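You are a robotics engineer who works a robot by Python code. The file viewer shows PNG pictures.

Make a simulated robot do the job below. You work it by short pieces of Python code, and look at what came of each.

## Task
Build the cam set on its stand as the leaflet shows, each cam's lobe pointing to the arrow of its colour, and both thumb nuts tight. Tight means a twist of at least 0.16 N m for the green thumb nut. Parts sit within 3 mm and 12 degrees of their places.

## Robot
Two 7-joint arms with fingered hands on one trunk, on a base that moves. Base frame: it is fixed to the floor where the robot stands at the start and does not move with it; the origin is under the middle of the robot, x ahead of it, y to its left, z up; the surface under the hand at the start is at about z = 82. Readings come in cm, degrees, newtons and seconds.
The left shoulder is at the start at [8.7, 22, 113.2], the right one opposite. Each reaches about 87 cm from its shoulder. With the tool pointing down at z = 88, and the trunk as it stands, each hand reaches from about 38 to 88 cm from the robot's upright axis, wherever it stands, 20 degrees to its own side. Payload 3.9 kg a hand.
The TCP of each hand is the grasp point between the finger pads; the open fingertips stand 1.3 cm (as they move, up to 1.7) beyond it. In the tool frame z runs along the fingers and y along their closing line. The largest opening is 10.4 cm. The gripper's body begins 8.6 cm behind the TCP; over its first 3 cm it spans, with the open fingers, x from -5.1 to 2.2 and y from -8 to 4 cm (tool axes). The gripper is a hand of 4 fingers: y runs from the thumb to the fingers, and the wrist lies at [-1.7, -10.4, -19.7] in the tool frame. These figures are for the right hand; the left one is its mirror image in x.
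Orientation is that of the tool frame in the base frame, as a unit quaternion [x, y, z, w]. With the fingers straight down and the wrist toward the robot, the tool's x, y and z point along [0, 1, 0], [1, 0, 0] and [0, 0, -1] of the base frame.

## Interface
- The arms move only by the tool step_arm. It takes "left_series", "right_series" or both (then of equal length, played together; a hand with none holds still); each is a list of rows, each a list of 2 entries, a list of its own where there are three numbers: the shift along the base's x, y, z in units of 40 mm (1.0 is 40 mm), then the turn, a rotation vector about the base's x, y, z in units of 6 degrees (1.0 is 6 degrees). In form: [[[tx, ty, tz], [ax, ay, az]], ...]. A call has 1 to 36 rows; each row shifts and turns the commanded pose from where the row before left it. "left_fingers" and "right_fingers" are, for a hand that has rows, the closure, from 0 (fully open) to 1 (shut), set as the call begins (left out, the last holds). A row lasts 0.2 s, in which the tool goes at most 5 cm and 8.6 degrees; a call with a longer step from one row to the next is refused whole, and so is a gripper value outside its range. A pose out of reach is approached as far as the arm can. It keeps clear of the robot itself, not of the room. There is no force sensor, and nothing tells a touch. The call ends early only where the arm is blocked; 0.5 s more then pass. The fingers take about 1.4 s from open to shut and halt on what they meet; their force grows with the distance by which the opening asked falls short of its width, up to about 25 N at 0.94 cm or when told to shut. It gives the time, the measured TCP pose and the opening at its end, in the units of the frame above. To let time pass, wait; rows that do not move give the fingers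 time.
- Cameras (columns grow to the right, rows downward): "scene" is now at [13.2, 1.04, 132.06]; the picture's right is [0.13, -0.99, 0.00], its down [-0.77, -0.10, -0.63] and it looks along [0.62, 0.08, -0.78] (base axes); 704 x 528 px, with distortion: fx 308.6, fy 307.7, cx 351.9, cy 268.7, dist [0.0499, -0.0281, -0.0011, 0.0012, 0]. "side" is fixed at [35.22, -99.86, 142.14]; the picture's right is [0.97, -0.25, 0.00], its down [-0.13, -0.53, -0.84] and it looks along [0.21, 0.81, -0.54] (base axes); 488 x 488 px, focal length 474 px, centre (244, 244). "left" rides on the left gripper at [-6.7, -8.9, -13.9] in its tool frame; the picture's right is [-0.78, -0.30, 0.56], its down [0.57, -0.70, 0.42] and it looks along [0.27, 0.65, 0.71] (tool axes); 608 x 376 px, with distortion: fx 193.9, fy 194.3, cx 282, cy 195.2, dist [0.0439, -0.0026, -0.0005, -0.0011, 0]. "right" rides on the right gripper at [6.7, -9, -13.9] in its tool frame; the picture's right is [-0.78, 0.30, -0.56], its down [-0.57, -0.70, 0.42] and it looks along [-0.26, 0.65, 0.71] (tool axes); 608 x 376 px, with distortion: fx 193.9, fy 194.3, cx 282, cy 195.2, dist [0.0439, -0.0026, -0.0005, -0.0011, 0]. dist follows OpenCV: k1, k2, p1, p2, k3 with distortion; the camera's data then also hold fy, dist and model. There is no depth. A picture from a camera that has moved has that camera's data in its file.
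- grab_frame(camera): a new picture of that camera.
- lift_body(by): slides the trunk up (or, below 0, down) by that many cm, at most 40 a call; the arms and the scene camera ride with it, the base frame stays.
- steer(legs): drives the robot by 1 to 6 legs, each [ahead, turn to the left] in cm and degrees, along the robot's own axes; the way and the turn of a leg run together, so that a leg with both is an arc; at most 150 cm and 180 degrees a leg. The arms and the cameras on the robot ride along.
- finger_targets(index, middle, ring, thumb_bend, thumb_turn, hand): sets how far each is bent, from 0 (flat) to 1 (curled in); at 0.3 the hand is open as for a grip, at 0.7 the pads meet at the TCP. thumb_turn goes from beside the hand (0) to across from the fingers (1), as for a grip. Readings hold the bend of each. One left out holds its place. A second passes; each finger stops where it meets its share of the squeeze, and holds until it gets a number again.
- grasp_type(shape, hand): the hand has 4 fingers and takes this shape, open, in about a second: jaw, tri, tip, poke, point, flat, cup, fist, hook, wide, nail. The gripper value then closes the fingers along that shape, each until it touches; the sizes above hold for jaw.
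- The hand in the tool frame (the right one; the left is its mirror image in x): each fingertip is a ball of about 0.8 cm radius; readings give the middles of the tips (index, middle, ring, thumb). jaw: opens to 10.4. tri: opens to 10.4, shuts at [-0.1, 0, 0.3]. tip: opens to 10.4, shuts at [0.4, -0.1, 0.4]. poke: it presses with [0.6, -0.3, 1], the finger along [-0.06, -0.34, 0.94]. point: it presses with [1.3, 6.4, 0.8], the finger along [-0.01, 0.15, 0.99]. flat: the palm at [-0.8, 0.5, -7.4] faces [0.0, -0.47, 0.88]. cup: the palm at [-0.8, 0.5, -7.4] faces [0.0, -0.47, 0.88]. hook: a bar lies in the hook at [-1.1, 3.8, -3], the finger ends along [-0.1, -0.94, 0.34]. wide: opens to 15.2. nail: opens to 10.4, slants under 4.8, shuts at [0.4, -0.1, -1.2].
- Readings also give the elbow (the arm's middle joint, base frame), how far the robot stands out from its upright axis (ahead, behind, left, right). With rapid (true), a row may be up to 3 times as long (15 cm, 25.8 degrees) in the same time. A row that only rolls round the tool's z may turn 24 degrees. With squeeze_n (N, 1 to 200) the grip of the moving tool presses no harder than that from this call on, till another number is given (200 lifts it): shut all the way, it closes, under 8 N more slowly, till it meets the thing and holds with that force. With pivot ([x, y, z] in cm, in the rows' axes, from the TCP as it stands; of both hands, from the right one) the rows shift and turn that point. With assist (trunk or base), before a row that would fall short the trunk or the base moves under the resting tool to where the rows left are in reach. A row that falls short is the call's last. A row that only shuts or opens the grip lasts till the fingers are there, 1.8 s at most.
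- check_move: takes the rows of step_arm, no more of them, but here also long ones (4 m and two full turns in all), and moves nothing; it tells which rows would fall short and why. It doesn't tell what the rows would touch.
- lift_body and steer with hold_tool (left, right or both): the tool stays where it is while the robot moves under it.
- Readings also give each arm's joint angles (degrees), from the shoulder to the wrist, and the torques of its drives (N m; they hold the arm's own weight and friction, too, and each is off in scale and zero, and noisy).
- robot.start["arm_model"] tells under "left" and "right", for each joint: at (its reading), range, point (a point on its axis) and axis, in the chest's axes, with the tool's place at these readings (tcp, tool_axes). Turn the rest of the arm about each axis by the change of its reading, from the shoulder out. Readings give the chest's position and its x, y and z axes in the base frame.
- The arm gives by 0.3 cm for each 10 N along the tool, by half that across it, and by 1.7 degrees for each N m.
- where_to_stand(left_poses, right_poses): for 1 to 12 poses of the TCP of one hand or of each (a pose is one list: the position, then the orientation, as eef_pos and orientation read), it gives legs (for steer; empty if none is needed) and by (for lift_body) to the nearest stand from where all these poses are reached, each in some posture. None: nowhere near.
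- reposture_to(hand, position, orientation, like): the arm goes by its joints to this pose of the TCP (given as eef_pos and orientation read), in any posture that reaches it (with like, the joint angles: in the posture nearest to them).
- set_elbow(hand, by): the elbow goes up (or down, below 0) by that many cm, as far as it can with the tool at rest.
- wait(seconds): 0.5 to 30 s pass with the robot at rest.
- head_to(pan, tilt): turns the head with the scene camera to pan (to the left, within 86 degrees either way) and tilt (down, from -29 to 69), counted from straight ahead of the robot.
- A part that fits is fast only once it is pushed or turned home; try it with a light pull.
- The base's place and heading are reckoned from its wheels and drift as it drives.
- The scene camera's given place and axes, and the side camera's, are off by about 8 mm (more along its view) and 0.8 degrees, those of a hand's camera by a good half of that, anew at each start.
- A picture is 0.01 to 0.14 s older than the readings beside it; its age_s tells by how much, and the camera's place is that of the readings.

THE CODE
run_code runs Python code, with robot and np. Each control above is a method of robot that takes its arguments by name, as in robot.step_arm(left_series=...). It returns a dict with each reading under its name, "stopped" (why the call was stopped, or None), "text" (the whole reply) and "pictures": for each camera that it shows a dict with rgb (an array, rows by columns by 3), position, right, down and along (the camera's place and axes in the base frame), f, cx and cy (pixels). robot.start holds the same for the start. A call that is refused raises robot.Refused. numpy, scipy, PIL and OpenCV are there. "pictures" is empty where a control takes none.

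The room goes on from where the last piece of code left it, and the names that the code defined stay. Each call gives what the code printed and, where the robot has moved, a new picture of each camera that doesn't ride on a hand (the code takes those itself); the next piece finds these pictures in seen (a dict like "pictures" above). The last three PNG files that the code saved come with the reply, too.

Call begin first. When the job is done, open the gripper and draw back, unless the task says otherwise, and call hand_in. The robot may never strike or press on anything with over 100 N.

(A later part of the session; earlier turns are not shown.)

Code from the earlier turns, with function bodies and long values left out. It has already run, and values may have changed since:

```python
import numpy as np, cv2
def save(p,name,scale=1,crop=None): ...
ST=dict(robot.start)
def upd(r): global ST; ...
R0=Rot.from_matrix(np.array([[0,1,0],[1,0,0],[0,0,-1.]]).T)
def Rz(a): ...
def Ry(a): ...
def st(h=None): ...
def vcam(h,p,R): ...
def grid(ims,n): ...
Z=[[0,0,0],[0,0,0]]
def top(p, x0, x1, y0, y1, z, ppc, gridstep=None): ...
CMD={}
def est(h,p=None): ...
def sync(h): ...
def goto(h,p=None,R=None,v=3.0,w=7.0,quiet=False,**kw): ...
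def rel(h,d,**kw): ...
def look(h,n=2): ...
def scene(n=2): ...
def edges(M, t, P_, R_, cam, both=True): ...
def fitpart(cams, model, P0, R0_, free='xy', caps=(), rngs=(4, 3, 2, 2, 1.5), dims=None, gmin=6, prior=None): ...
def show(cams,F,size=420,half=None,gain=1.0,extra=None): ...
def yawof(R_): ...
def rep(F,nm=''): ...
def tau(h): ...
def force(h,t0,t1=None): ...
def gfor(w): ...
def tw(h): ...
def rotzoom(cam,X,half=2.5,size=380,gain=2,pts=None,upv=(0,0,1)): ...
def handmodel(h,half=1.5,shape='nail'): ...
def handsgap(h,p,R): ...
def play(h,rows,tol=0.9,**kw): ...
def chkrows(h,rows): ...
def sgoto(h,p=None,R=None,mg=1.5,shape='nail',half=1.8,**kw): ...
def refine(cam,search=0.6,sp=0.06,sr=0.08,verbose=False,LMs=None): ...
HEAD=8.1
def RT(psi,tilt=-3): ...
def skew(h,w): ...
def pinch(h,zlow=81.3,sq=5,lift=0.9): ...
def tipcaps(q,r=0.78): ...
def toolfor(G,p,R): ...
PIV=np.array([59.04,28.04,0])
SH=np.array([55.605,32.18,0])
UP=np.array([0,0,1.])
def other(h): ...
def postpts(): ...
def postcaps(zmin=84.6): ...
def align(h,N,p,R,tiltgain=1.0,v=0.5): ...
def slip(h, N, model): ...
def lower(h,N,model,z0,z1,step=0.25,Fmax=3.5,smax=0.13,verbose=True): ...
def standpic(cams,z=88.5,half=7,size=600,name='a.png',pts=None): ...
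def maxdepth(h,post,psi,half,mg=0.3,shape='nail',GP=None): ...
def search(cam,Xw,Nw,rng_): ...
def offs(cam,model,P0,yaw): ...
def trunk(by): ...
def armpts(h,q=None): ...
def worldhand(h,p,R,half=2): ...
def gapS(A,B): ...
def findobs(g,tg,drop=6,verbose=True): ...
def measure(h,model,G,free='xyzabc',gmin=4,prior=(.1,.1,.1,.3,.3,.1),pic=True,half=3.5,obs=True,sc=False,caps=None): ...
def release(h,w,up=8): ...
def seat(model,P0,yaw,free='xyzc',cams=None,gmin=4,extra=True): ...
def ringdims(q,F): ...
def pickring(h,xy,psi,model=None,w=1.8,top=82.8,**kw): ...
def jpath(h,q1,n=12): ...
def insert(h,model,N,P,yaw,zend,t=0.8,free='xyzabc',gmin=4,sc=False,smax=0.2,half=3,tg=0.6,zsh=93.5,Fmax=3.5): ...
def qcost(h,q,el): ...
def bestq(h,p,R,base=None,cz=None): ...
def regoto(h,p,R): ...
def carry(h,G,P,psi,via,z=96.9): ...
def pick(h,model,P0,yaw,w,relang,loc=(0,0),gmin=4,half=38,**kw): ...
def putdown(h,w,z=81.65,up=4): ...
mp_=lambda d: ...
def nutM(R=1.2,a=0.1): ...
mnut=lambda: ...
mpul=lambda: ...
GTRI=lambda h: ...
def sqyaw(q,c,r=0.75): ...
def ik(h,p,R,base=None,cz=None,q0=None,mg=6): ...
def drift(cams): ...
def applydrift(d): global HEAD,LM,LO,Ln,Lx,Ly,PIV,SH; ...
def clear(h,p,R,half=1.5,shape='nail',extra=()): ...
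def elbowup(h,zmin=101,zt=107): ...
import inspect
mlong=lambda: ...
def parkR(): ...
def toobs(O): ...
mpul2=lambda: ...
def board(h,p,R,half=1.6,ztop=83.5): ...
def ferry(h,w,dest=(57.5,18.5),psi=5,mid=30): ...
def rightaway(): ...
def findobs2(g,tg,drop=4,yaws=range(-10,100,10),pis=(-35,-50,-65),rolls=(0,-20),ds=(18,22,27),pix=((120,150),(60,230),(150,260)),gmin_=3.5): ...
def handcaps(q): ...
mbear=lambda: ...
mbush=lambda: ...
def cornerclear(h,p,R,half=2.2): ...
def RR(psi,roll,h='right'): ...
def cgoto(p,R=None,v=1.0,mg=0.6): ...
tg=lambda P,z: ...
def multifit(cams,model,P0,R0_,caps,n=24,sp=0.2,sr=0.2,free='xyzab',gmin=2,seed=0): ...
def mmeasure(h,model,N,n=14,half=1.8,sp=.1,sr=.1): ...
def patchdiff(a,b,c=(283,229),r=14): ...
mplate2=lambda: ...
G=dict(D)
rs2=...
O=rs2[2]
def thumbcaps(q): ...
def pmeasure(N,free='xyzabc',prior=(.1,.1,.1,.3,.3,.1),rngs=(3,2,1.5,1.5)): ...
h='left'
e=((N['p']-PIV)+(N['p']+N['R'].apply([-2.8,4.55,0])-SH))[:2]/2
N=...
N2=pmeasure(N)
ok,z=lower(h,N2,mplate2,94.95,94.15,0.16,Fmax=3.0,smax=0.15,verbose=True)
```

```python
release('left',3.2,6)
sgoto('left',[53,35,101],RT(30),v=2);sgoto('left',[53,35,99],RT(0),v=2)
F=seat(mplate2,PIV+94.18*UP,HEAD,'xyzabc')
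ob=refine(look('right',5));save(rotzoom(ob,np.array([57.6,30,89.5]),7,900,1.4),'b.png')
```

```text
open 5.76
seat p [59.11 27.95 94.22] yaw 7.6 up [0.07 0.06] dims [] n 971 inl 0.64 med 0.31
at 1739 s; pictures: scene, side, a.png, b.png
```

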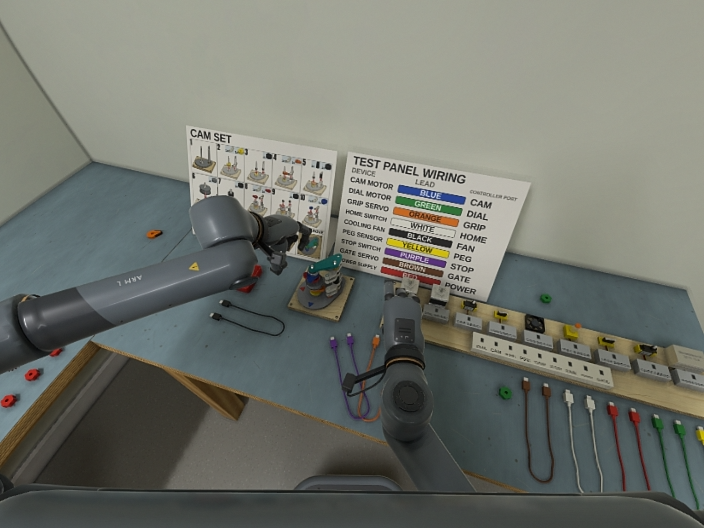

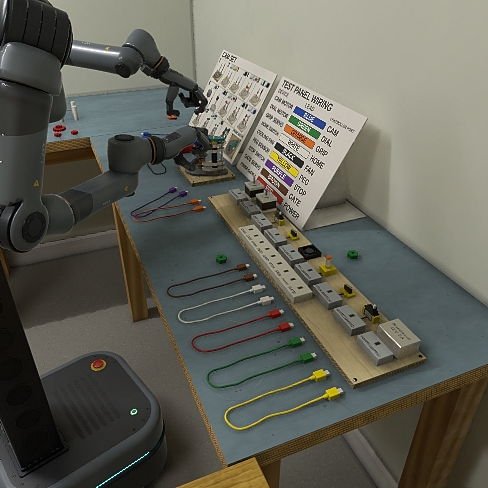

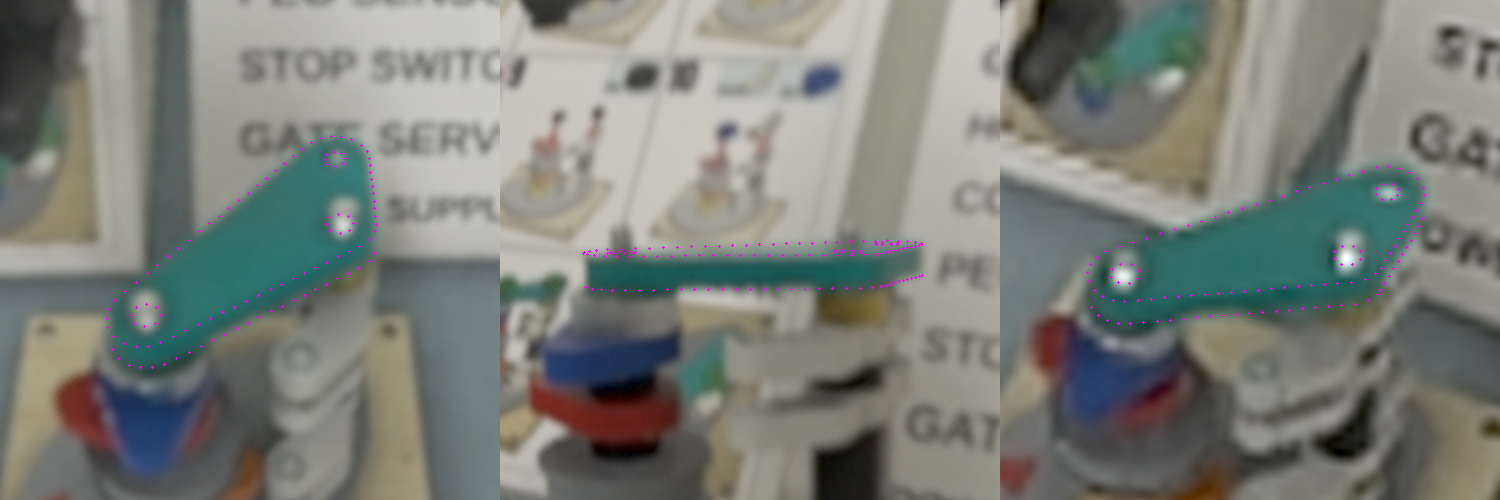

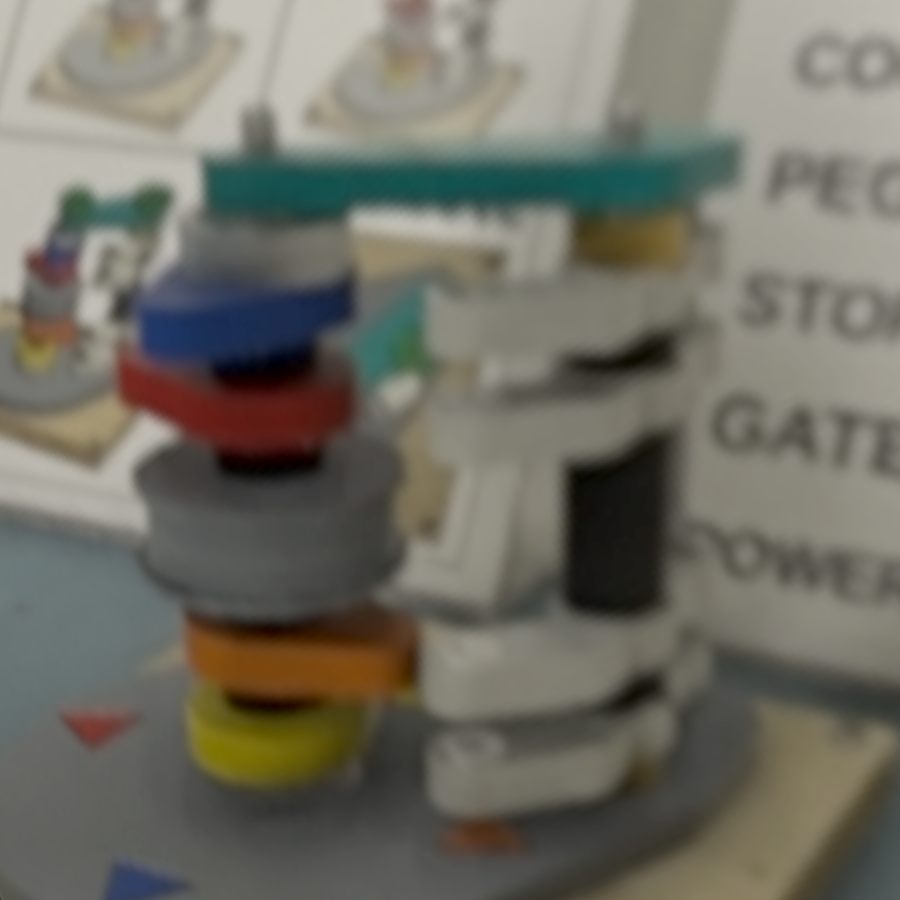

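```python
sgoto('right',CMD['right'][0]+[3,-5,2],v=2);sgoto('right',[64,-2,100],Rz(32)*Ry(-35)*R0,v=2);sgoto('right',[76,-14,103],Rz(35)*Ry(-25)*R0,v=2.5);st('right')
for cz in(120,129):
    for ps in(-16,-76): b=bestq('left',np.array([51.5,-15.6,81.3]),RT(ps),cz=cz);print('nutA',cz,ps,b and (round(b[0],2),b[1].round()))
for nm,P in(('shaft',SH),('piv',PIV)):
    for ps in(75,50,0,-70,-100,-120):
        b=bestq('left',P+93.9*UP,RT(ps));c=clear('left',P+93.9*UP,RT(ps),2);print(nm,ps,b and (round(b[0],2),b[1].round(),b[2].round()),c['leaf'])
S=refine(scene(3));save(top(S,44,60,-26,-8,82.5,40,2),'a.png')
```

```text
right [ 76.13 -13.95 102.96] [0.45 0.87 0.19 0.1 ] w 2.82 q [-18.7, 85.1, -10.8, 110.4, 10.3, -7.4, 68.8] elb [34.68, -44.03, 126.5]
base [8.07, 0.53, 25.1] chest [8.01, 0.0, 129.61] t 1744.3
nutA 120 -16 (np.float64(2.6), array([ 65., -10., -97.,  83.,  20., -67.,  84.]))
nutA 120 -76 (np.float64(1.02), array([ 61.,  -4., -82.,  80.,  62., -46.,  -7.]))
nutA 129 -16 (np.float64(4.23), array([ 47., -15., -99.,  66.,   6., -57.,  79.]))
nutA 129 -76 (np.float64(2.71), array([ 47., -12., -80.,  63.,  58., -43., -23.]))
shaft 75 (np.float64(1.32), array([ 70.,  38., -92., 102.,  43., -96., 136.]), array([ 35.,  32., 124.])) 13.43
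shaft 50 (np.float64(0.55), array([ 41.,  38., -66., 106.,  13., -91.,  97.]), array([ 28.,  35., 113.])) 12.34
shaft 0 (np.float64(0.18), array([ 23.,  38., -43., 110.,  24., -63.,  32.]), array([ 21.,  37., 109.])) 12.17
shaft -70 (np.float64(0.05), array([ 36.,  30., -29.,  87.,  78., -82., -59.]), array([ 27.,  33., 111.])) 13.28
shaft -100 (np.float64(0.22), array([ 53.,  31., -45.,  68.,  97., -91., -88.]), array([ 33.,  31., 117.])) 13.98
shaft -120 (np.float64(0.84), array([  69.,   29.,  -68.,   54.,  115.,  -94., -110.]), array([ 36.,  28., 123.])) 12.97
piv 75 (np.float64(1.35), array([ 73.,  28., -92.,  92.,  47., -96., 136.]), array([ 37.,  27., 124.])) 11.13
piv 50 (np.float64(0.63), array([ 48.,  30., -70.,  98.,  15., -92., 100.]), array([ 31.,  31., 114.])) 10.04
piv 0 (np.float64(0.23), array([ 28.,  30., -46., 104.,  20., -65.,  34.]), array([ 23.,  33., 108.])) 9.87
piv -70 (np.float64(0.03), array([ 41.,  25., -33.,  81.,  76., -79., -57.]), array([ 29.,  30., 111.])) 10.99
piv -100 (np.float64(0.17), array([ 57.,  22., -44.,  59.,  93., -91., -88.]), array([ 34.,  26., 117.])) 11.68
piv -120 (np.float64(0.94), array([  73.,   16.,  -67.,   37.,  113.,  -96., -112.]), array([ 37.,  21., 123.])) 10.67
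at 1744 s; pictures: scene, side, a.png
```

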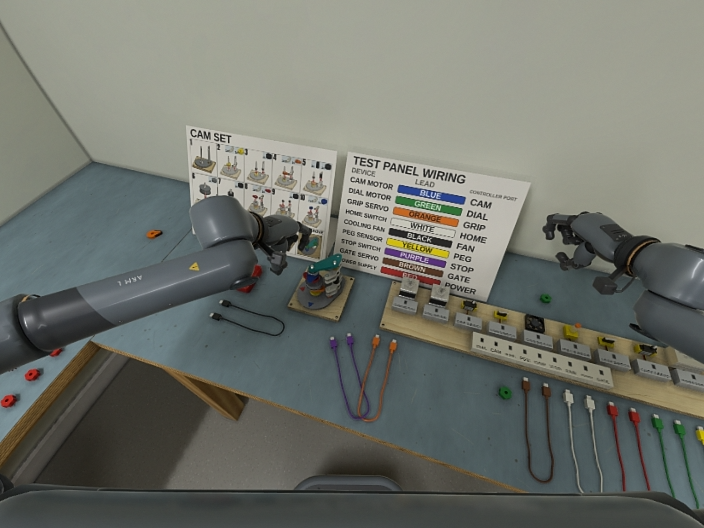

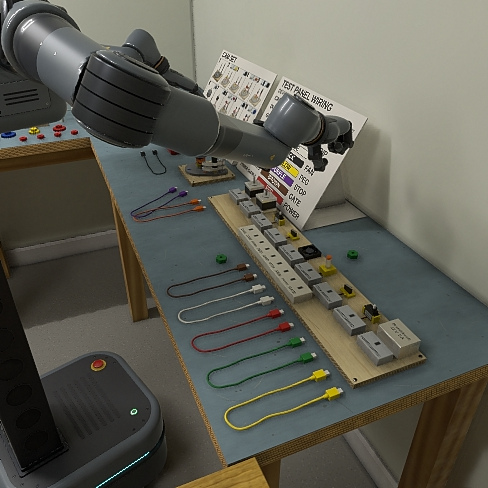

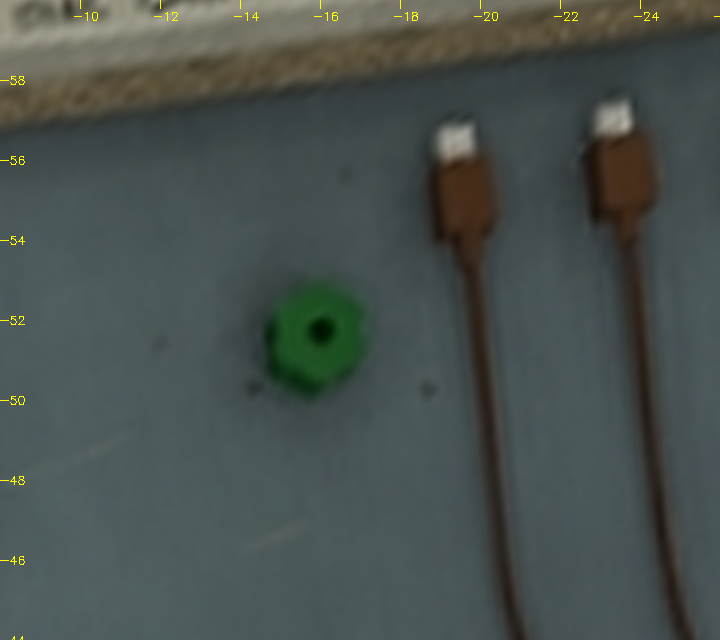

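```python
h='left';trunk(-10)
sgoto(h,[52,22,101],RT(-35),v=2.5);sgoto(h,[50,6,96],RT(-65),v=2.5);sgoto(h,[51.5,-13,88],RT(-75),v=2.5);st();print(handsgap(h,np.array([51.5,-15.6,81.5]),RT(-76)))
G,q2=pick(h,mnut,[51.53,-15.65,83.0],2,2.3,-90,half=30,z2=82.7)
```

```text
left [52.86 34.98 99.08] [0.71 0.71 0.02 0.02] w 4.04 q [44.0, 67.8, -47.5, 127.8, 50.2, -63.5, 45.5] elb [9.48, 51.54, 114.0]
right [ 76.12 -13.9  103.  ] [0.45 0.87 0.19 0.1 ] w 2.82 q [-58.6, 100.7, 34.1, 115.1, 22.8, -5.3, 73.5] elb [34.14, -43.39, 126.03]
base [8.07, 0.53, 25.1] chest [7.98, 0.04, 119.49] t 1746.4
left [ 51.52 -13.01  87.89] [0.99 0.13 0.   0.02] w 4.04 q [64.9, 2.9, -76.3, 91.8, 64.0, -52.4, -2.3] elb [32.18, 28.54, 107.58]
right [ 76.12 -13.93 102.95] [0.45 0.87 0.19 0.1 ] w 2.82 q [-58.2, 100.6, 33.6, 115.1, 22.6, -5.4, 73.6] elb [34.14, -43.39, 126.03]
base [8.07, 0.53, 25.1] chest [8.0, 0.03, 119.52] t 1752.5
11.784280015027107
hover p [ 51.58 -15.93  83.  ] yaw 3.2 up [0. 0.] dims [] n 115 inl 0.89 med 0.15
psi -74.6
centred [ 0.01  0.04 -0.  ] p [ 51.59 -15.89  83.  ] yaw 3.8 up [0. 0.] dims [] n 104 inl 0.88 med 0.17
touch [-0.3  0.6  6.1] z 81.59
tip gap 3.67 3.67
 p [ 51.59 -15.85  83.62] yaw -0.5 up [-0.06 -0.  ] dims [] n 85 inl 0.95 med 0.14
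[-0.42 -0.09 -1.45] [[-0.97, 1.51, -1.22], [0.02, -2.02, -1.26]]
at 1762 s; pictures: scene, side, a.png
```

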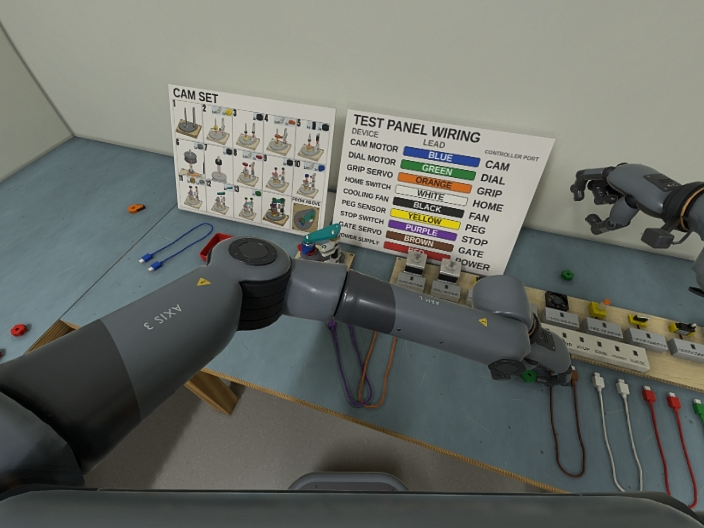

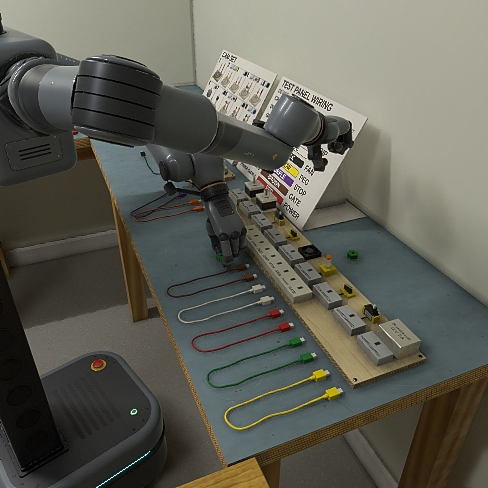

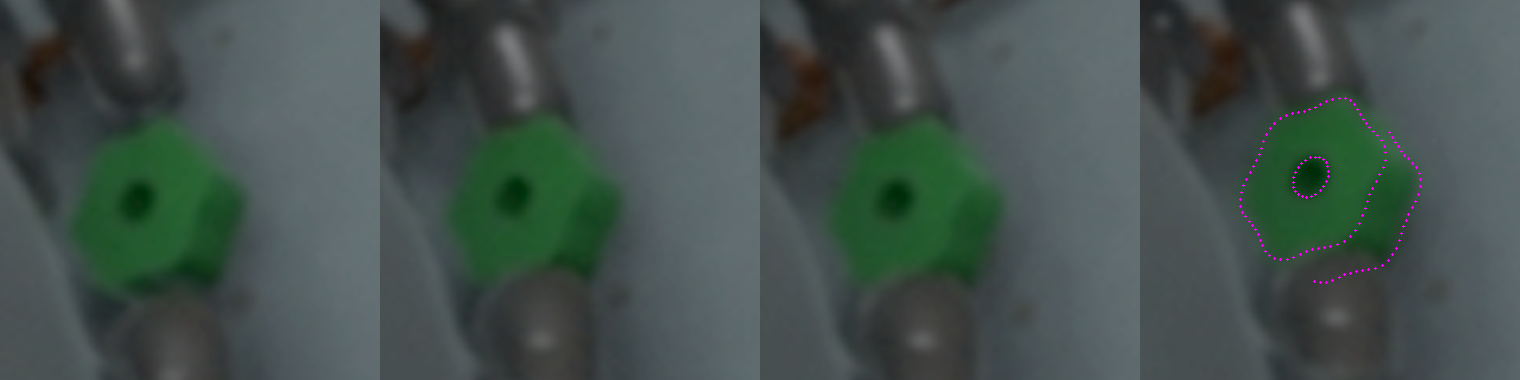

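```python
G['tpos']=np.array([-.35,-.02,-1.28]);G['tR']=q2['tR'].inv()*Rz(2)
rel('left',[0,0.5,3.5],v=0.8);print(tw('left'))
carry('left',G,SH,20,via=[([50,2,88],-55),([51,15,90],-20),([51,21,99],10)],z=97.2)
trunk(8)
o=findobs('right',SH+95.5*UP,drop=2);toobs(o)
N=measure('left',mnut,G,half=2.5)
```

```text
3.6
[58.4, 60.8, -69.2, 123.3, 35.7, -71.7, 77.5] [16.11, 50.51, 115.6] 3.55
left [55.6  32.32 95.75] [0.57 0.82 0.02 0.01] w 1.86 q [52.7, 56.7, -75.3, 116.9, 25.0, -65.6, 80.9] elb [15.85, 49.78, 120.06]
right [ 75.97 -13.89 102.99] [0.45 0.87 0.19 0.1 ] w 2.82 q [-21.9, 88.8, -6.8, 111.8, 10.6, -7.1, 72.0] elb [34.71, -43.99, 126.3]
base [8.07, 0.53, 25.1] chest [8.08, 0.1, 127.65] t 1775.0
[(50, -35, 18, np.float64(1.0), 30, np.float64(4.2)), (50, -35, 21, np.float64(1.0), 30, np.float64(5.8)), (60, -25, 18, np.float64(1.0), 29, np.float64(4.4))]
elbow right [32.51, -18.16, 99.93] -> [39.14, -23.3, 103.23] [ 0.18  0.02 -0.01]
lm[31, 27] p [55.62 31.84 97.41] yaw 90.2 up [-0.02 -0.01] dims [] n 163 inl 0.88 med 0.17
   tpos [-0.48 -0.14 -1.61] cmd err [0.02 0.01 0.07] gap 3.55
at 1783 s; pictures: scene, side, a.png
```

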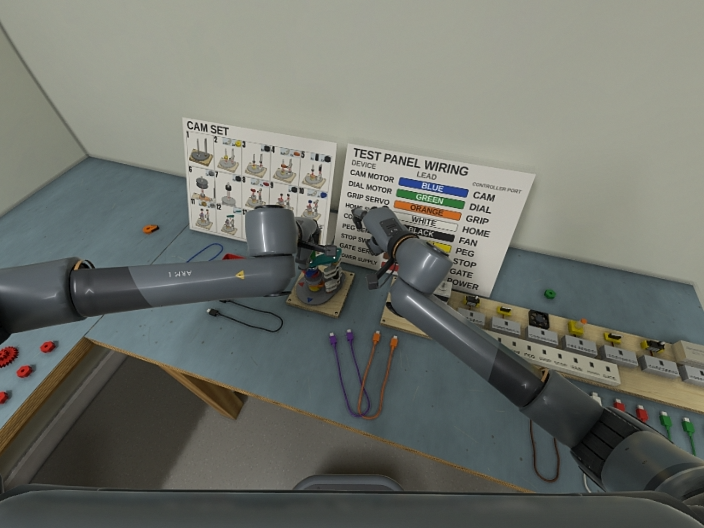

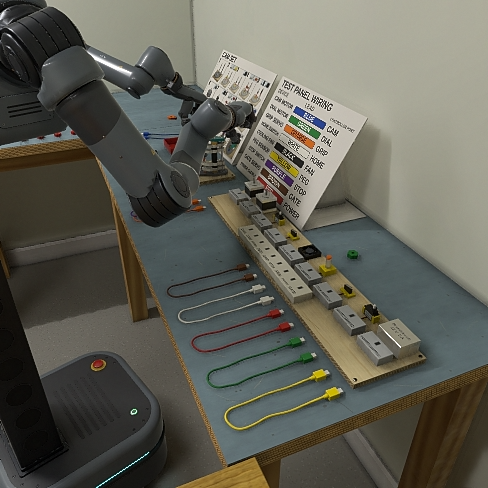

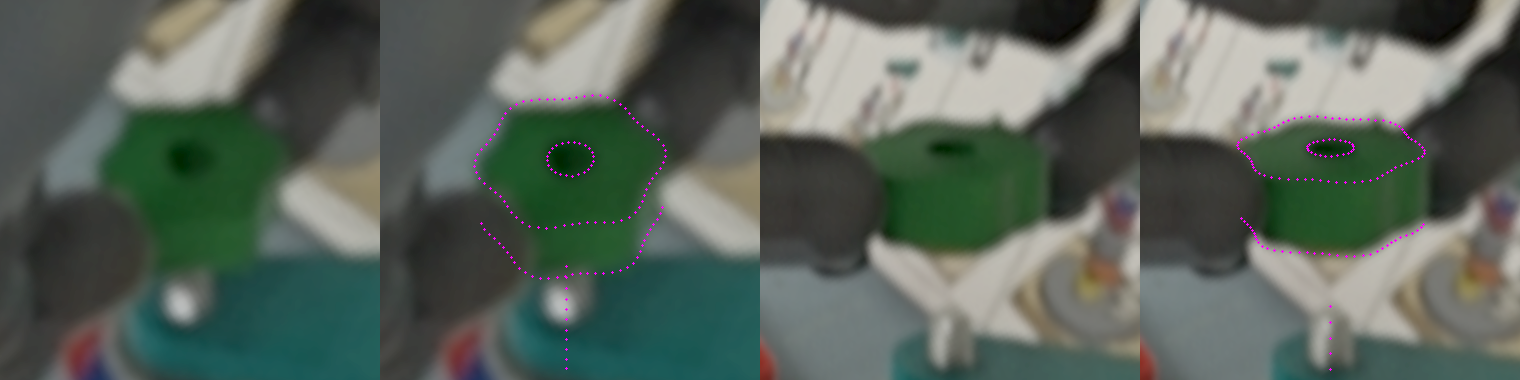

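```python
h='left'
align(h,N,SH+96.3*UP,Rz(yawof(N['R'])),0.8,v=0.4);N=measure(h,mnut,N,half=2.5,pic=False)
if np.linalg.norm((N['p']-SH)[:2])>0.06: align(h,N,SH+96.2*UP,Rz(yawof(N['R'])),0.5,v=0.3);N=measure(h,mnut,N,half=2.5,pic=False)
z=N['p'][2];ok,z=lower(h,N,mnut,z,95.35,0.12,Fmax=2.8,smax=0.12,verbose=True)
N2=measure(h,mnut,N,half=2.5)
```

```text
lm[30, 24] p [55.63 32.08 96.28] yaw 90.4 up [-0.01  0.01] dims [] n 163 inl 0.87 med 0.15
   tpos [-0.47 -0.15 -1.61] cmd err [-0.02  0.05  0.06] gap 3.55
lm[27, 23] p [55.73 32.04 96.22] yaw 89.3 up [ 0.01 -0.  ] dims [] n 166 inl 0.90 med 0.13
   tpos [-0.45 -0.11 -1.58] cmd err [0.   0.02 0.1 ] gap 3.55
96.10 [0. 0. 0.] slip 0.02 inl 0.89
95.98 [-0.8 -0.5  0.1] slip 0.00 inl 0.89
95.86 [ 0.3 -0.1  0.3] slip 0.04 inl 0.91
95.74 [-1.2  0.3  4. ] slip 0.13 inl 0.91
lm[25, 23] p [55.7  32.1  95.99] yaw 90.1 up [-0.01 -0.  ] dims [] n 169 inl 0.93 med 0.17
   tpos [-0.41 -0.13 -1.69] cmd err [0.01 0.06 0.25] gap 3.53
at 1786 s; pictures: scene, side, a.png
```

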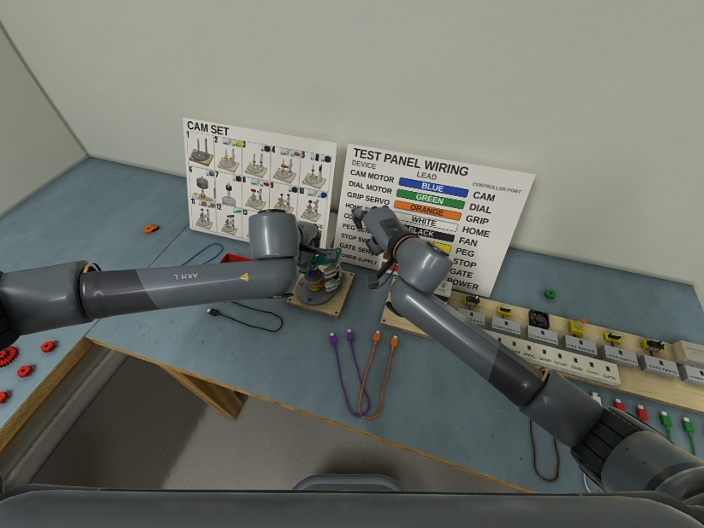

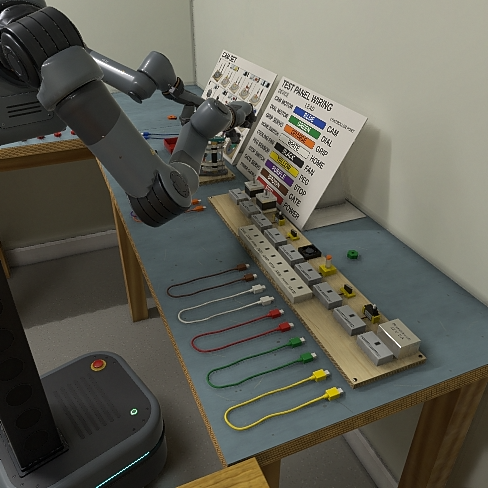

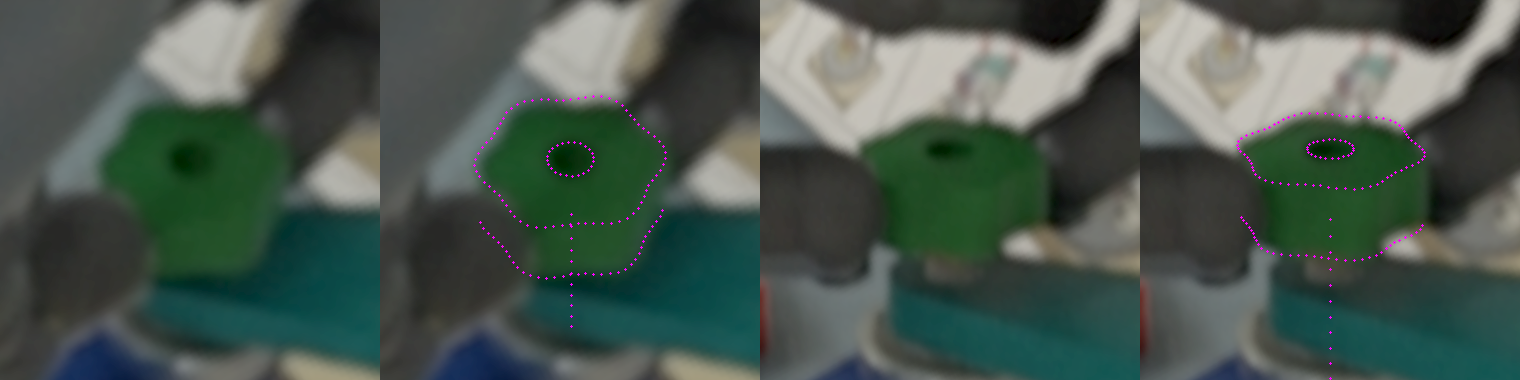

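```python
def turn(h,P,deg,dz=0,step=5,dxy=(0,0),**kw):
    n=max(1,int(np.ceil(abs(deg)/step)));p0,R0_=CMD[h][0].copy(),CMD[h][1];C=np.array([P[0],P[1],0.]);rows=[];pp=p0
    for i in range(1,n+1):
        a=deg*i/n;p=C+Rz(a).apply(p0-C)+np.array([dxy[0],dxy[1],dz])*i/n;rows.append([(p-pp)/4,np.array([0,0,deg/n/6])]);pp=p
    t=chkrows(h,rows);assert t.startswith('every'),t
    return play(h,rows,**kw)
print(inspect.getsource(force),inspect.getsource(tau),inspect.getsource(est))
rel(h,[0,-0.05,0.06],quiet=True)
for i in range(2):
    turn(h,SH,-20,step=4);N2=measure(h,mnut,N2,half=2.5,pic=i==1);print(handsgap(h,*CMD[h]))
```

```text
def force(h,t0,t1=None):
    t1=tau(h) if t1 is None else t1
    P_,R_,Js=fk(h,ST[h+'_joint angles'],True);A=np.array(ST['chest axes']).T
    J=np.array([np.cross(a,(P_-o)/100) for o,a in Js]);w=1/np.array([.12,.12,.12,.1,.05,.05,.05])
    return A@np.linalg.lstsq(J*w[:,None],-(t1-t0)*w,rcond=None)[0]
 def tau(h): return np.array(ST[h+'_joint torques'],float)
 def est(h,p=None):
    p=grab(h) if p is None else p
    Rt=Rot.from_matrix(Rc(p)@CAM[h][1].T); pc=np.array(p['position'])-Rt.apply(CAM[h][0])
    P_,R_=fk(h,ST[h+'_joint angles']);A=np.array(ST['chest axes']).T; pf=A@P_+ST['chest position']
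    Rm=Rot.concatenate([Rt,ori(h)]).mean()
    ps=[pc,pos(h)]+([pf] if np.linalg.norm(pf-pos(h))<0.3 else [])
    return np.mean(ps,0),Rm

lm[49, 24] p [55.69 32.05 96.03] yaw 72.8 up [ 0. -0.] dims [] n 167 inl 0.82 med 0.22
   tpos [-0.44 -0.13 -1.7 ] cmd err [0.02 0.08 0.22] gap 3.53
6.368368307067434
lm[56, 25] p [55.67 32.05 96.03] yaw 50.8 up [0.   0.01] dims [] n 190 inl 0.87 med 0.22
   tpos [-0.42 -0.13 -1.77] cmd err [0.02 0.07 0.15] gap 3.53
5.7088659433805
at 1789 s; pictures: scene, side, a.png
```

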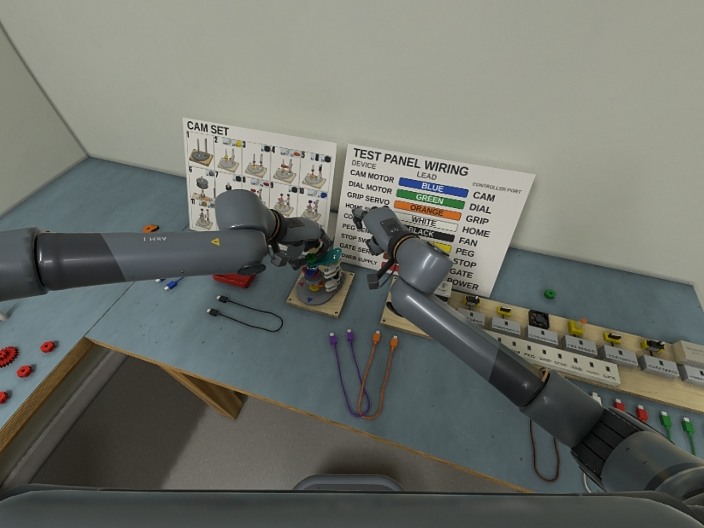

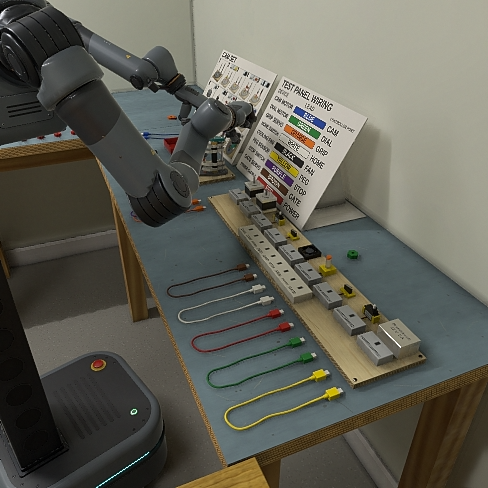

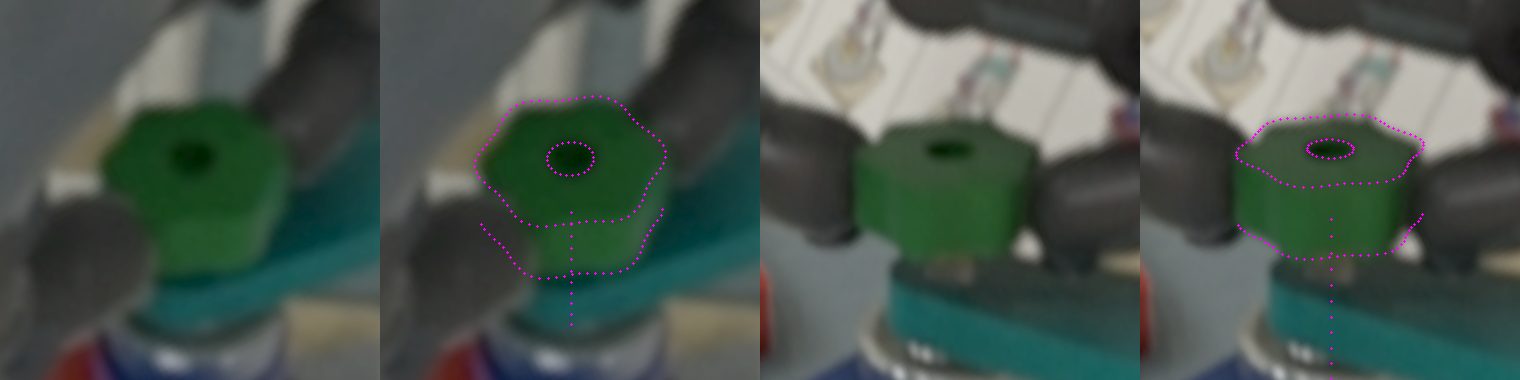

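```python
rel('right',[0,-2.5,0],v=1)
for i in range(3):
    turn(h,SH,-20,step=4);N2=measure(h,mnut,N2,half=2.5,pic=False);print(handsgap(h,*CMD[h]),ST['left_joint angles'])
t0=tau(h)
for i in range(3):
    rel(h,[0,0,0.13],quiet=True);print(force(h,t0).round(1));N3=measure(h,mnut,N2,half=2.5,pic=i==2)
```

```text
lm[42, 33] p [55.67 32.04 96.03] yaw 30.7 up [0.01 0.01] dims [] n 210 inl 0.83 med 0.23
   tpos [-0.39 -0.09 -1.82] cmd err [-0.02  0.03  0.09] gap 3.59
7.253098556692609 [70.8, 62.6, -87.7, 106.3, 89.2, -28.9, -10.4]
lm[15, 29] p [55.67 32.05 96.  ] yaw 12.3 up [-0. -0.] dims [] n 214 inl 0.83 med 0.26
   tpos [-0.41 -0.08 -1.79] cmd err [0.01 0.07 0.1 ] gap 3.59
7.1157119712084285 [68.4, 57.4, -78.6, 95.3, 112.7, -44.2, -48.3]
lm[6, 27] p [55.68 32.06 96.02] yaw -8.7 up [-0.01 -0.01] dims [] n 173 inl 0.78 med 0.25
   tpos [-0.34 -0.11 -1.82] cmd err [-0.03  0.03  0.08] gap 3.59
6.608557242614697 [66.8, 49.2, -72.6, 82.5, 119.5, -61.9, -72.2]
[-1.4 -0.8 -1.7]
lm[6, 27] p [55.67 32.05 96.01] yaw -10.0 up [ 0.01 -0.01] dims [] n 178 inl 0.75 med 0.30
   tpos [-0.38 -0.12 -1.78] cmd err [-0.    0.02 -0.01] gap 3.59
[-0.6 -0.7 -3.8]
lm[6, 27] p [55.65 32.03 96.02] yaw -11.5 up [-0.01 -0.01] dims [] n 179 inl 0.76 med 0.28
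   tpos [-0.37 -0.13 -1.73] cmd err [-0.04 -0.01 -0.08] gap 3.6
[-2.1 -0.7 -4.6]
lm[6, 26] p [55.65 32.03 96.02] yaw -11.1 up [ 0.   -0.01] dims [] n 181 inl 0.82 med 0.28
   tpos [-0.39 -0.12 -1.69] cmd err [-0.   -0.   -0.18] gap 3.61
at 1796 s; pictures: scene, side, a.png
```

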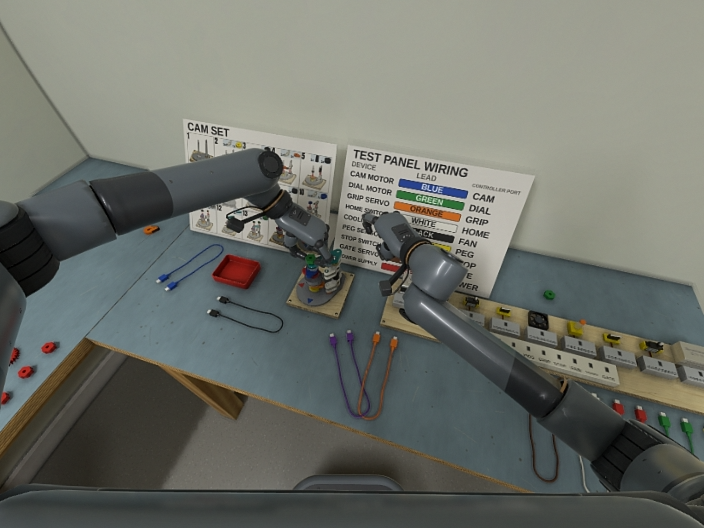

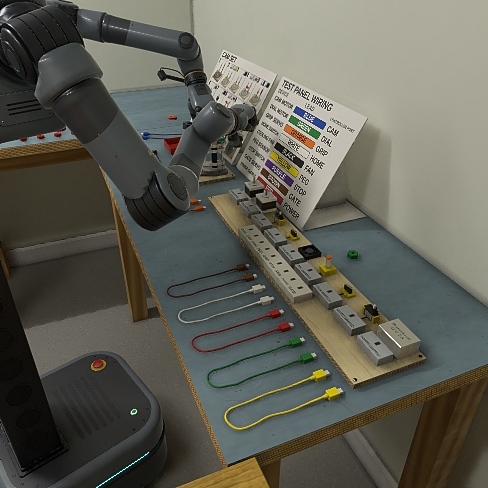

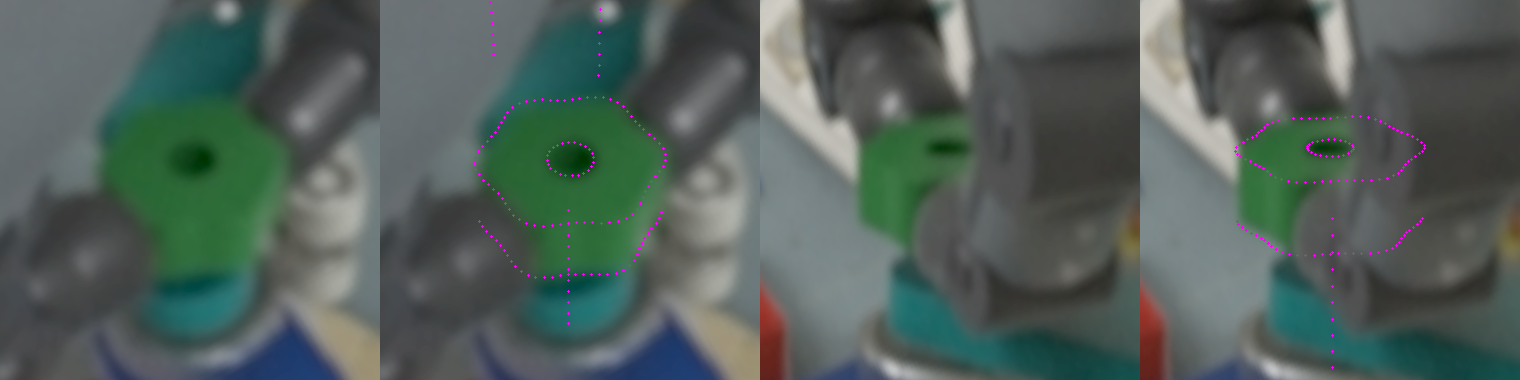

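```python
rel(h,[0,0,-0.15],quiet=True)
play(h,[Z],g=gfor(3.3),squeeze_n=200);upd(robot.wait(seconds=0.6));print(tw(h))
sgoto('right',CMD['right'][0]+[1,-8,3],v=2);sgoto('right',[73,-6,103],Rz(35)*Ry(-25)*R0,v=2.5)
GN=np.array([-.41,-.12,-1.2])
def psi_of(h): return yawof(CMD[h][1]*RT(0).inv())
def nutpose(P,psi,z): R=RT(psi);return np.r_[(P-R.apply(GN))[:2],z],R
def seenut(P,z,yaw,free='zc',pic=False,rngs=(3,2,1.5),n=2):
    q=refine(look('left',n));best=None
    for dy in(0,20,-20):
        Fi=fitpart([q],mnut,np.r_[P[:2],z],Rz(yaw+dy),'xyc',caps=tipcaps(q),gmin=3,rngs=rngs)
        if best is None or Fi['inl']*Fi['n']>best['inl']*best['n']: best=Fi
    # slide along the line of sight onto the post's axis
    r=best['p']-q['position'];r=r/r[2];t=-((best['p']-P)[:2]@r[:2])/(r[:2]@r[:2]);X=best['p']+t*r
    best['z']=X[2];best['off']=np.linalg.norm((X-P)[:2]);best['yaw']=yaw+((yawof(best['R'])-yaw+30)%60-30);best['q']=q
    return best
NUT=dict(P=SH,z=96.02,yaw=-10.5,tot=100)
def stroke(N_,psi0=45,deg=120,grip=1.25,zmin=94.3,sq=5,step=6):
    h='left';P=N_['P'];z=max(N_['z']-grip,zmin)
    # pinch heading in a hollow
    ps=N_['yaw']+30+12.2;ps=psi0+((ps-psi0+30)%60-30)
    p,R=nutpose(P,psi_of(h),z);goto(h,p,R,v=.3,quiet=True);turn(h,P,ps-psi_of(h),step=7.5)
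    A=seenut(P,N_['z'],N_['yaw']);d=(A['yaw']+42.2-ps+30)%60-30
    if abs(d)>4: turn(h,P,d,step=4)
    play(h,[Z],g=1,squeeze_n=sq);upd(robot.wait(seconds=0.5));w0=tw(h)
    turn(h,P,-deg,step=step);w1=tw(h)
    B=seenut(P,N_['z']-.03,A['yaw']-deg)
    play(h,[Z],g=gfor(3.3),squeeze_n=200);upd(robot.wait(seconds=0.5))
    N_['tot']+=A['yaw']-B['yaw'];N_['yaw']=B['yaw'];N_['z']=0.5*N_['z']+0.25*(A['z']+B['z'])-0.03
    print('psi %.0f dyaw %.0f turned %.0f tot %.0f z %.2f %.2f inl %.2f %.2f gap %.2f %.2f'%(ps,d,A['yaw']-B['yaw'],N_['tot'],A['z'],B['z'],A['inl'],B['inl'],w0,w1),np.round(ST['left_joint angles']).astype(int),round(ST['left_elbow'][2]))
    return A,B
for ps in(-80,-60,-40,-20,0,45): p,R=nutpose(SH,ps,94.3);c=clear('left',p,R,2.45);print(ps,c['piv'],c['guide'],c['leaf'],c['low'])
upd(robot.set_elbow(hand='left',by=117-ST['left_elbow'][2]));st('left')
A,B=stroke(NUT)
save(grid(show([A['q']],A,400,30,1.5)+show([B['q']],B,400,30,1.5),2),'a.png')
```

```text
5.15
-80 1.99 3.43 13.51 94.71
-60 0.84 3.56 12.84 94.71
-40 0.29 2.49 12.63 94.71
-20 1.18 2.25 12.72 94.71
0 2.54 3.03 11.91 94.71
45 4.56 5.74 12.24 94.71
left [56.09 31.94 94.54] [1.   0.09 0.   0.02] w 3.33 q [52.9, 43.4, -51.2, 83.8, 101.9, -73.8, -66.3] elb [20.88, 46.51, 117.33]
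base [8.07, 0.53, 25.1] chest [8.06, 0.15, 127.57] t 1803.2
psi 32 dyaw 2 turned 122 tot 222 z 96.01 95.96 inl 0.85 0.76 gap 3.41 3.51 [ 56  41 -53  78 106 -79 -76] 118
at 1816 s; pictures: scene, side, a.png
```

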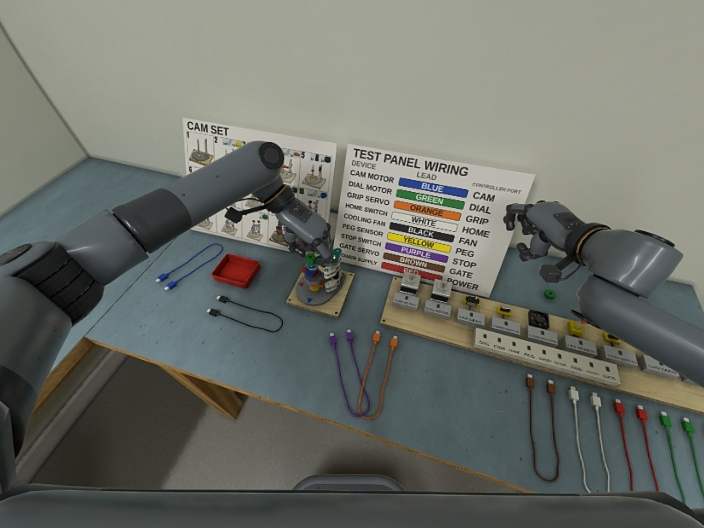

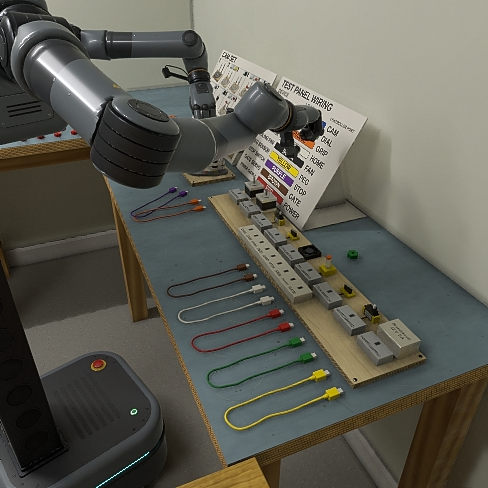

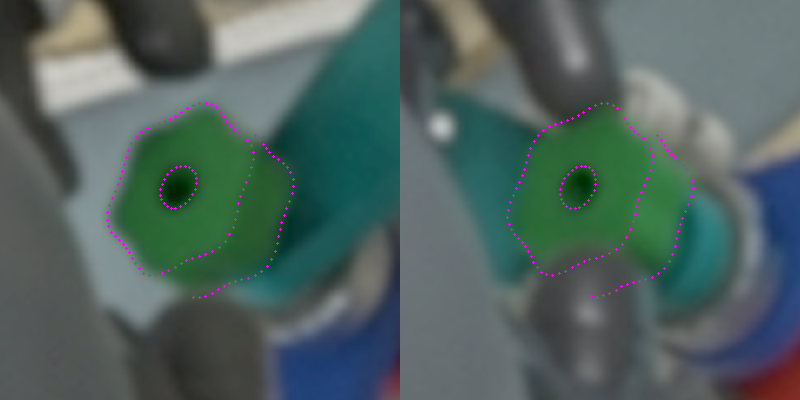

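```python
for i in range(5):
    A,B=stroke(NUT)
    if A['yaw']-B['yaw']<105: break
save(grid(show([A['q']],A,400,30,1.5)+show([B['q']],B,400,30,1.5),2),'a.png')
```

```text
psi 31 dyaw 4 turned 116 tot 339 z 95.97 95.93 inl 0.86 0.83 gap 3.67 3.60 [ 57  42 -54  78 108 -79 -76] 119
psi 39 dyaw 2 turned 95 tot 434 z 95.95 95.91 inl 0.91 0.84 gap 3.57 3.72 [ 57  45 -57  82 108 -72 -69] 119
at 1840 s; pictures: scene, side, a.png
```

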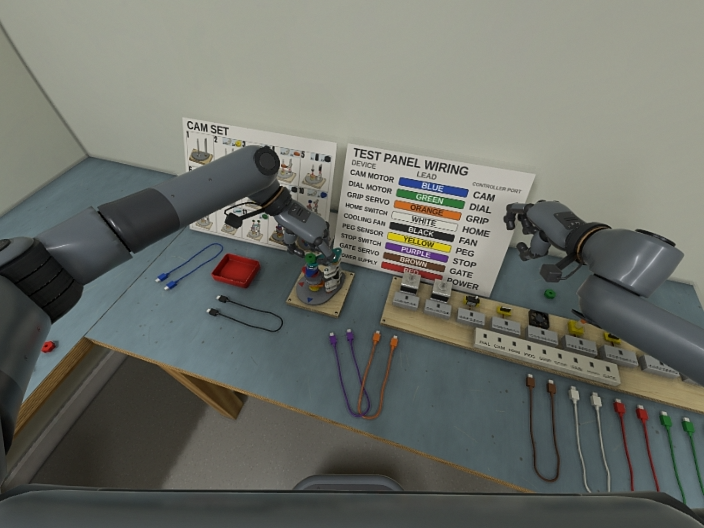

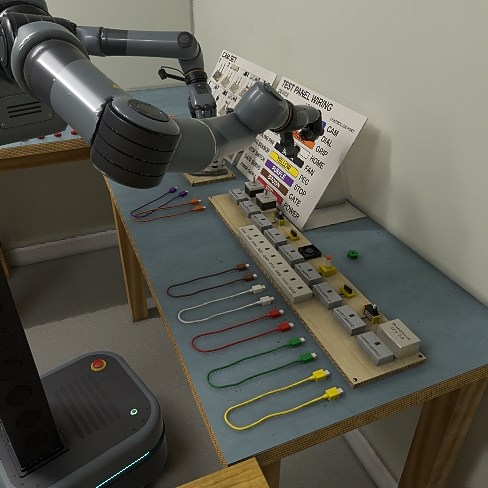

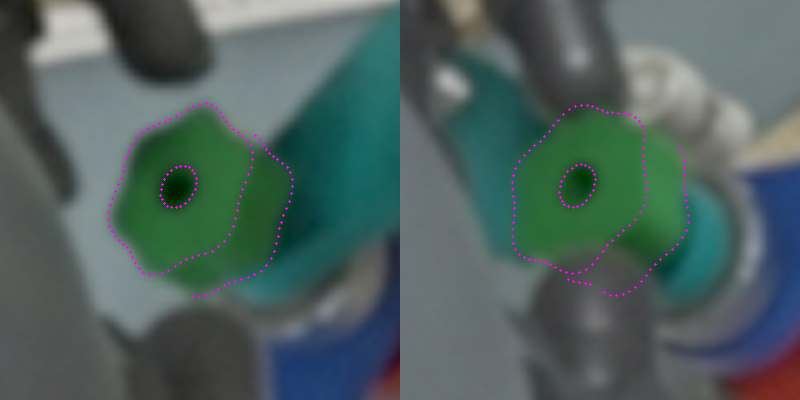

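```python
rel('left',[0,0,6],v=1.5);sgoto('left',[52,42,103],RT(-40),v=2)
rs2=findobs2('right',SH+94.8*UP,drop=0,yaws=range(30,70,10),pis=(-45,-50),rolls=(0,),ds=(17,20),pix=((120,150),(160,130),(130,110)))
for p,R in rs2: print(vcam('right',p,R)['position'])
```

```text
2.79 (30, -45, 0, 17, (120, 150), np.float64(1.0), 77, np.float64(15.5)) [63.2 21.2 96. ] [  3.  16. -39.  98. -63. -37.  79.] [ 11. -28.  99.] 15.5
2.79 (30, -45, 0, 17, (160, 130), np.float64(1.0), 81, np.float64(15.4)) [62.1 21.5 93.5] [ -0.  13. -38.  95. -71. -33.  84.] [  9. -27.  99.] 15.4
2.79 (30, -45, 0, 17, (130, 110), np.float64(1.0), 85, np.float64(16.8)) [63.5 20.4 93.5] [ -1.  13. -35.  94. -71. -30.  83.] [  9. -27.  99.] 16.8
2.79 (30, -50, 0, 17, (120, 150), np.float64(1.0), 80, np.float64(15.6)) [63.2 21.2 96.1] [ -2.  11. -34.  95. -80. -29.  89.] [  8. -26.  99.] 15.6
2.79 (30, -50, 0, 17, (160, 130), np.float64(1.0), 85, np.float64(15.5)) [62.2 21.6 93.6] [ -4.   9. -32.  91. -90. -27.  98.] [  8. -25.  99.] 15.5
[45.84 18.96 99.43]
[44.69 19.25 96.98]
[46.13 18.14 96.93]
[45.55 18.79 98.1 ]
[44.58 19.18 95.59]
at 1843 s; pictures: scene, side
```

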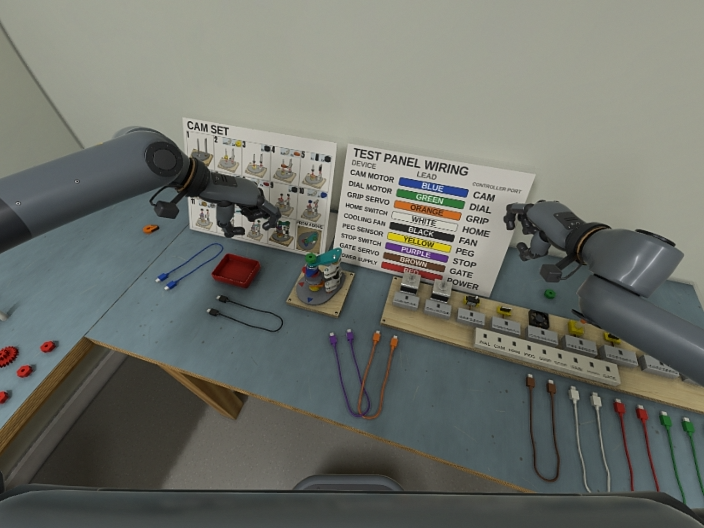

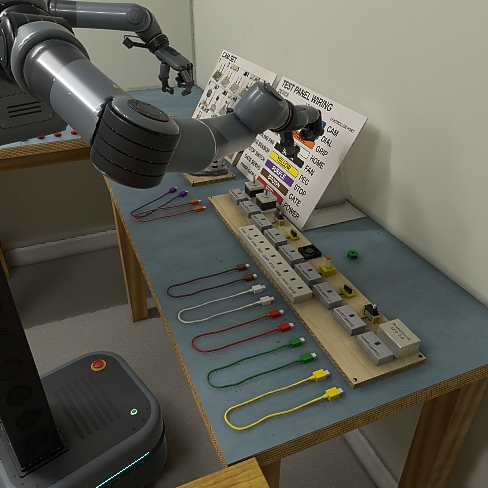

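```python
OL=rs2[2]
def tolow(O):
    if ST['right_elbow'][2]>118: upd(robot.set_elbow(hand='right',by=116-ST['right_elbow'][2]));sync('right')
    sgoto('right',[64,2,100],Rz(32)*Ry(-38)*R0,v=2);sgoto('right',O[0]+[0,-5,2.5],O[1],v=2);elbowup('right',100,104);sgoto('right',*O,v=1.2);st('right')
tolow(OL)
ob=refine(look('right',6))
pts=np.array([[*SH[:2],z] for z in np.arange(94.2,96.3,.2)]+[[*PIV[:2],z] for z in np.arange(94.2,96.3,.2)])
save(grid([rotzoom(ob,np.array([57,30.5,94.6]),4,760,1.4),rotzoom(ob,SH+95*UP,2,760,1.4,pts=pts)],2),'a.png')
```

```text
right [63.66 20.57 93.42] [0.46 0.8  0.33 0.19] w 2.82 q [-5.6, 3.2, -28.5, 93.8, -74.4, -22.8, 76.8] elb [23.45, -17.78, 98.62]
base [8.07, 0.53, 25.1] chest [7.95, 0.17, 127.6] t 1849.0
at 1849 s; pictures: scene, side, a.png
```

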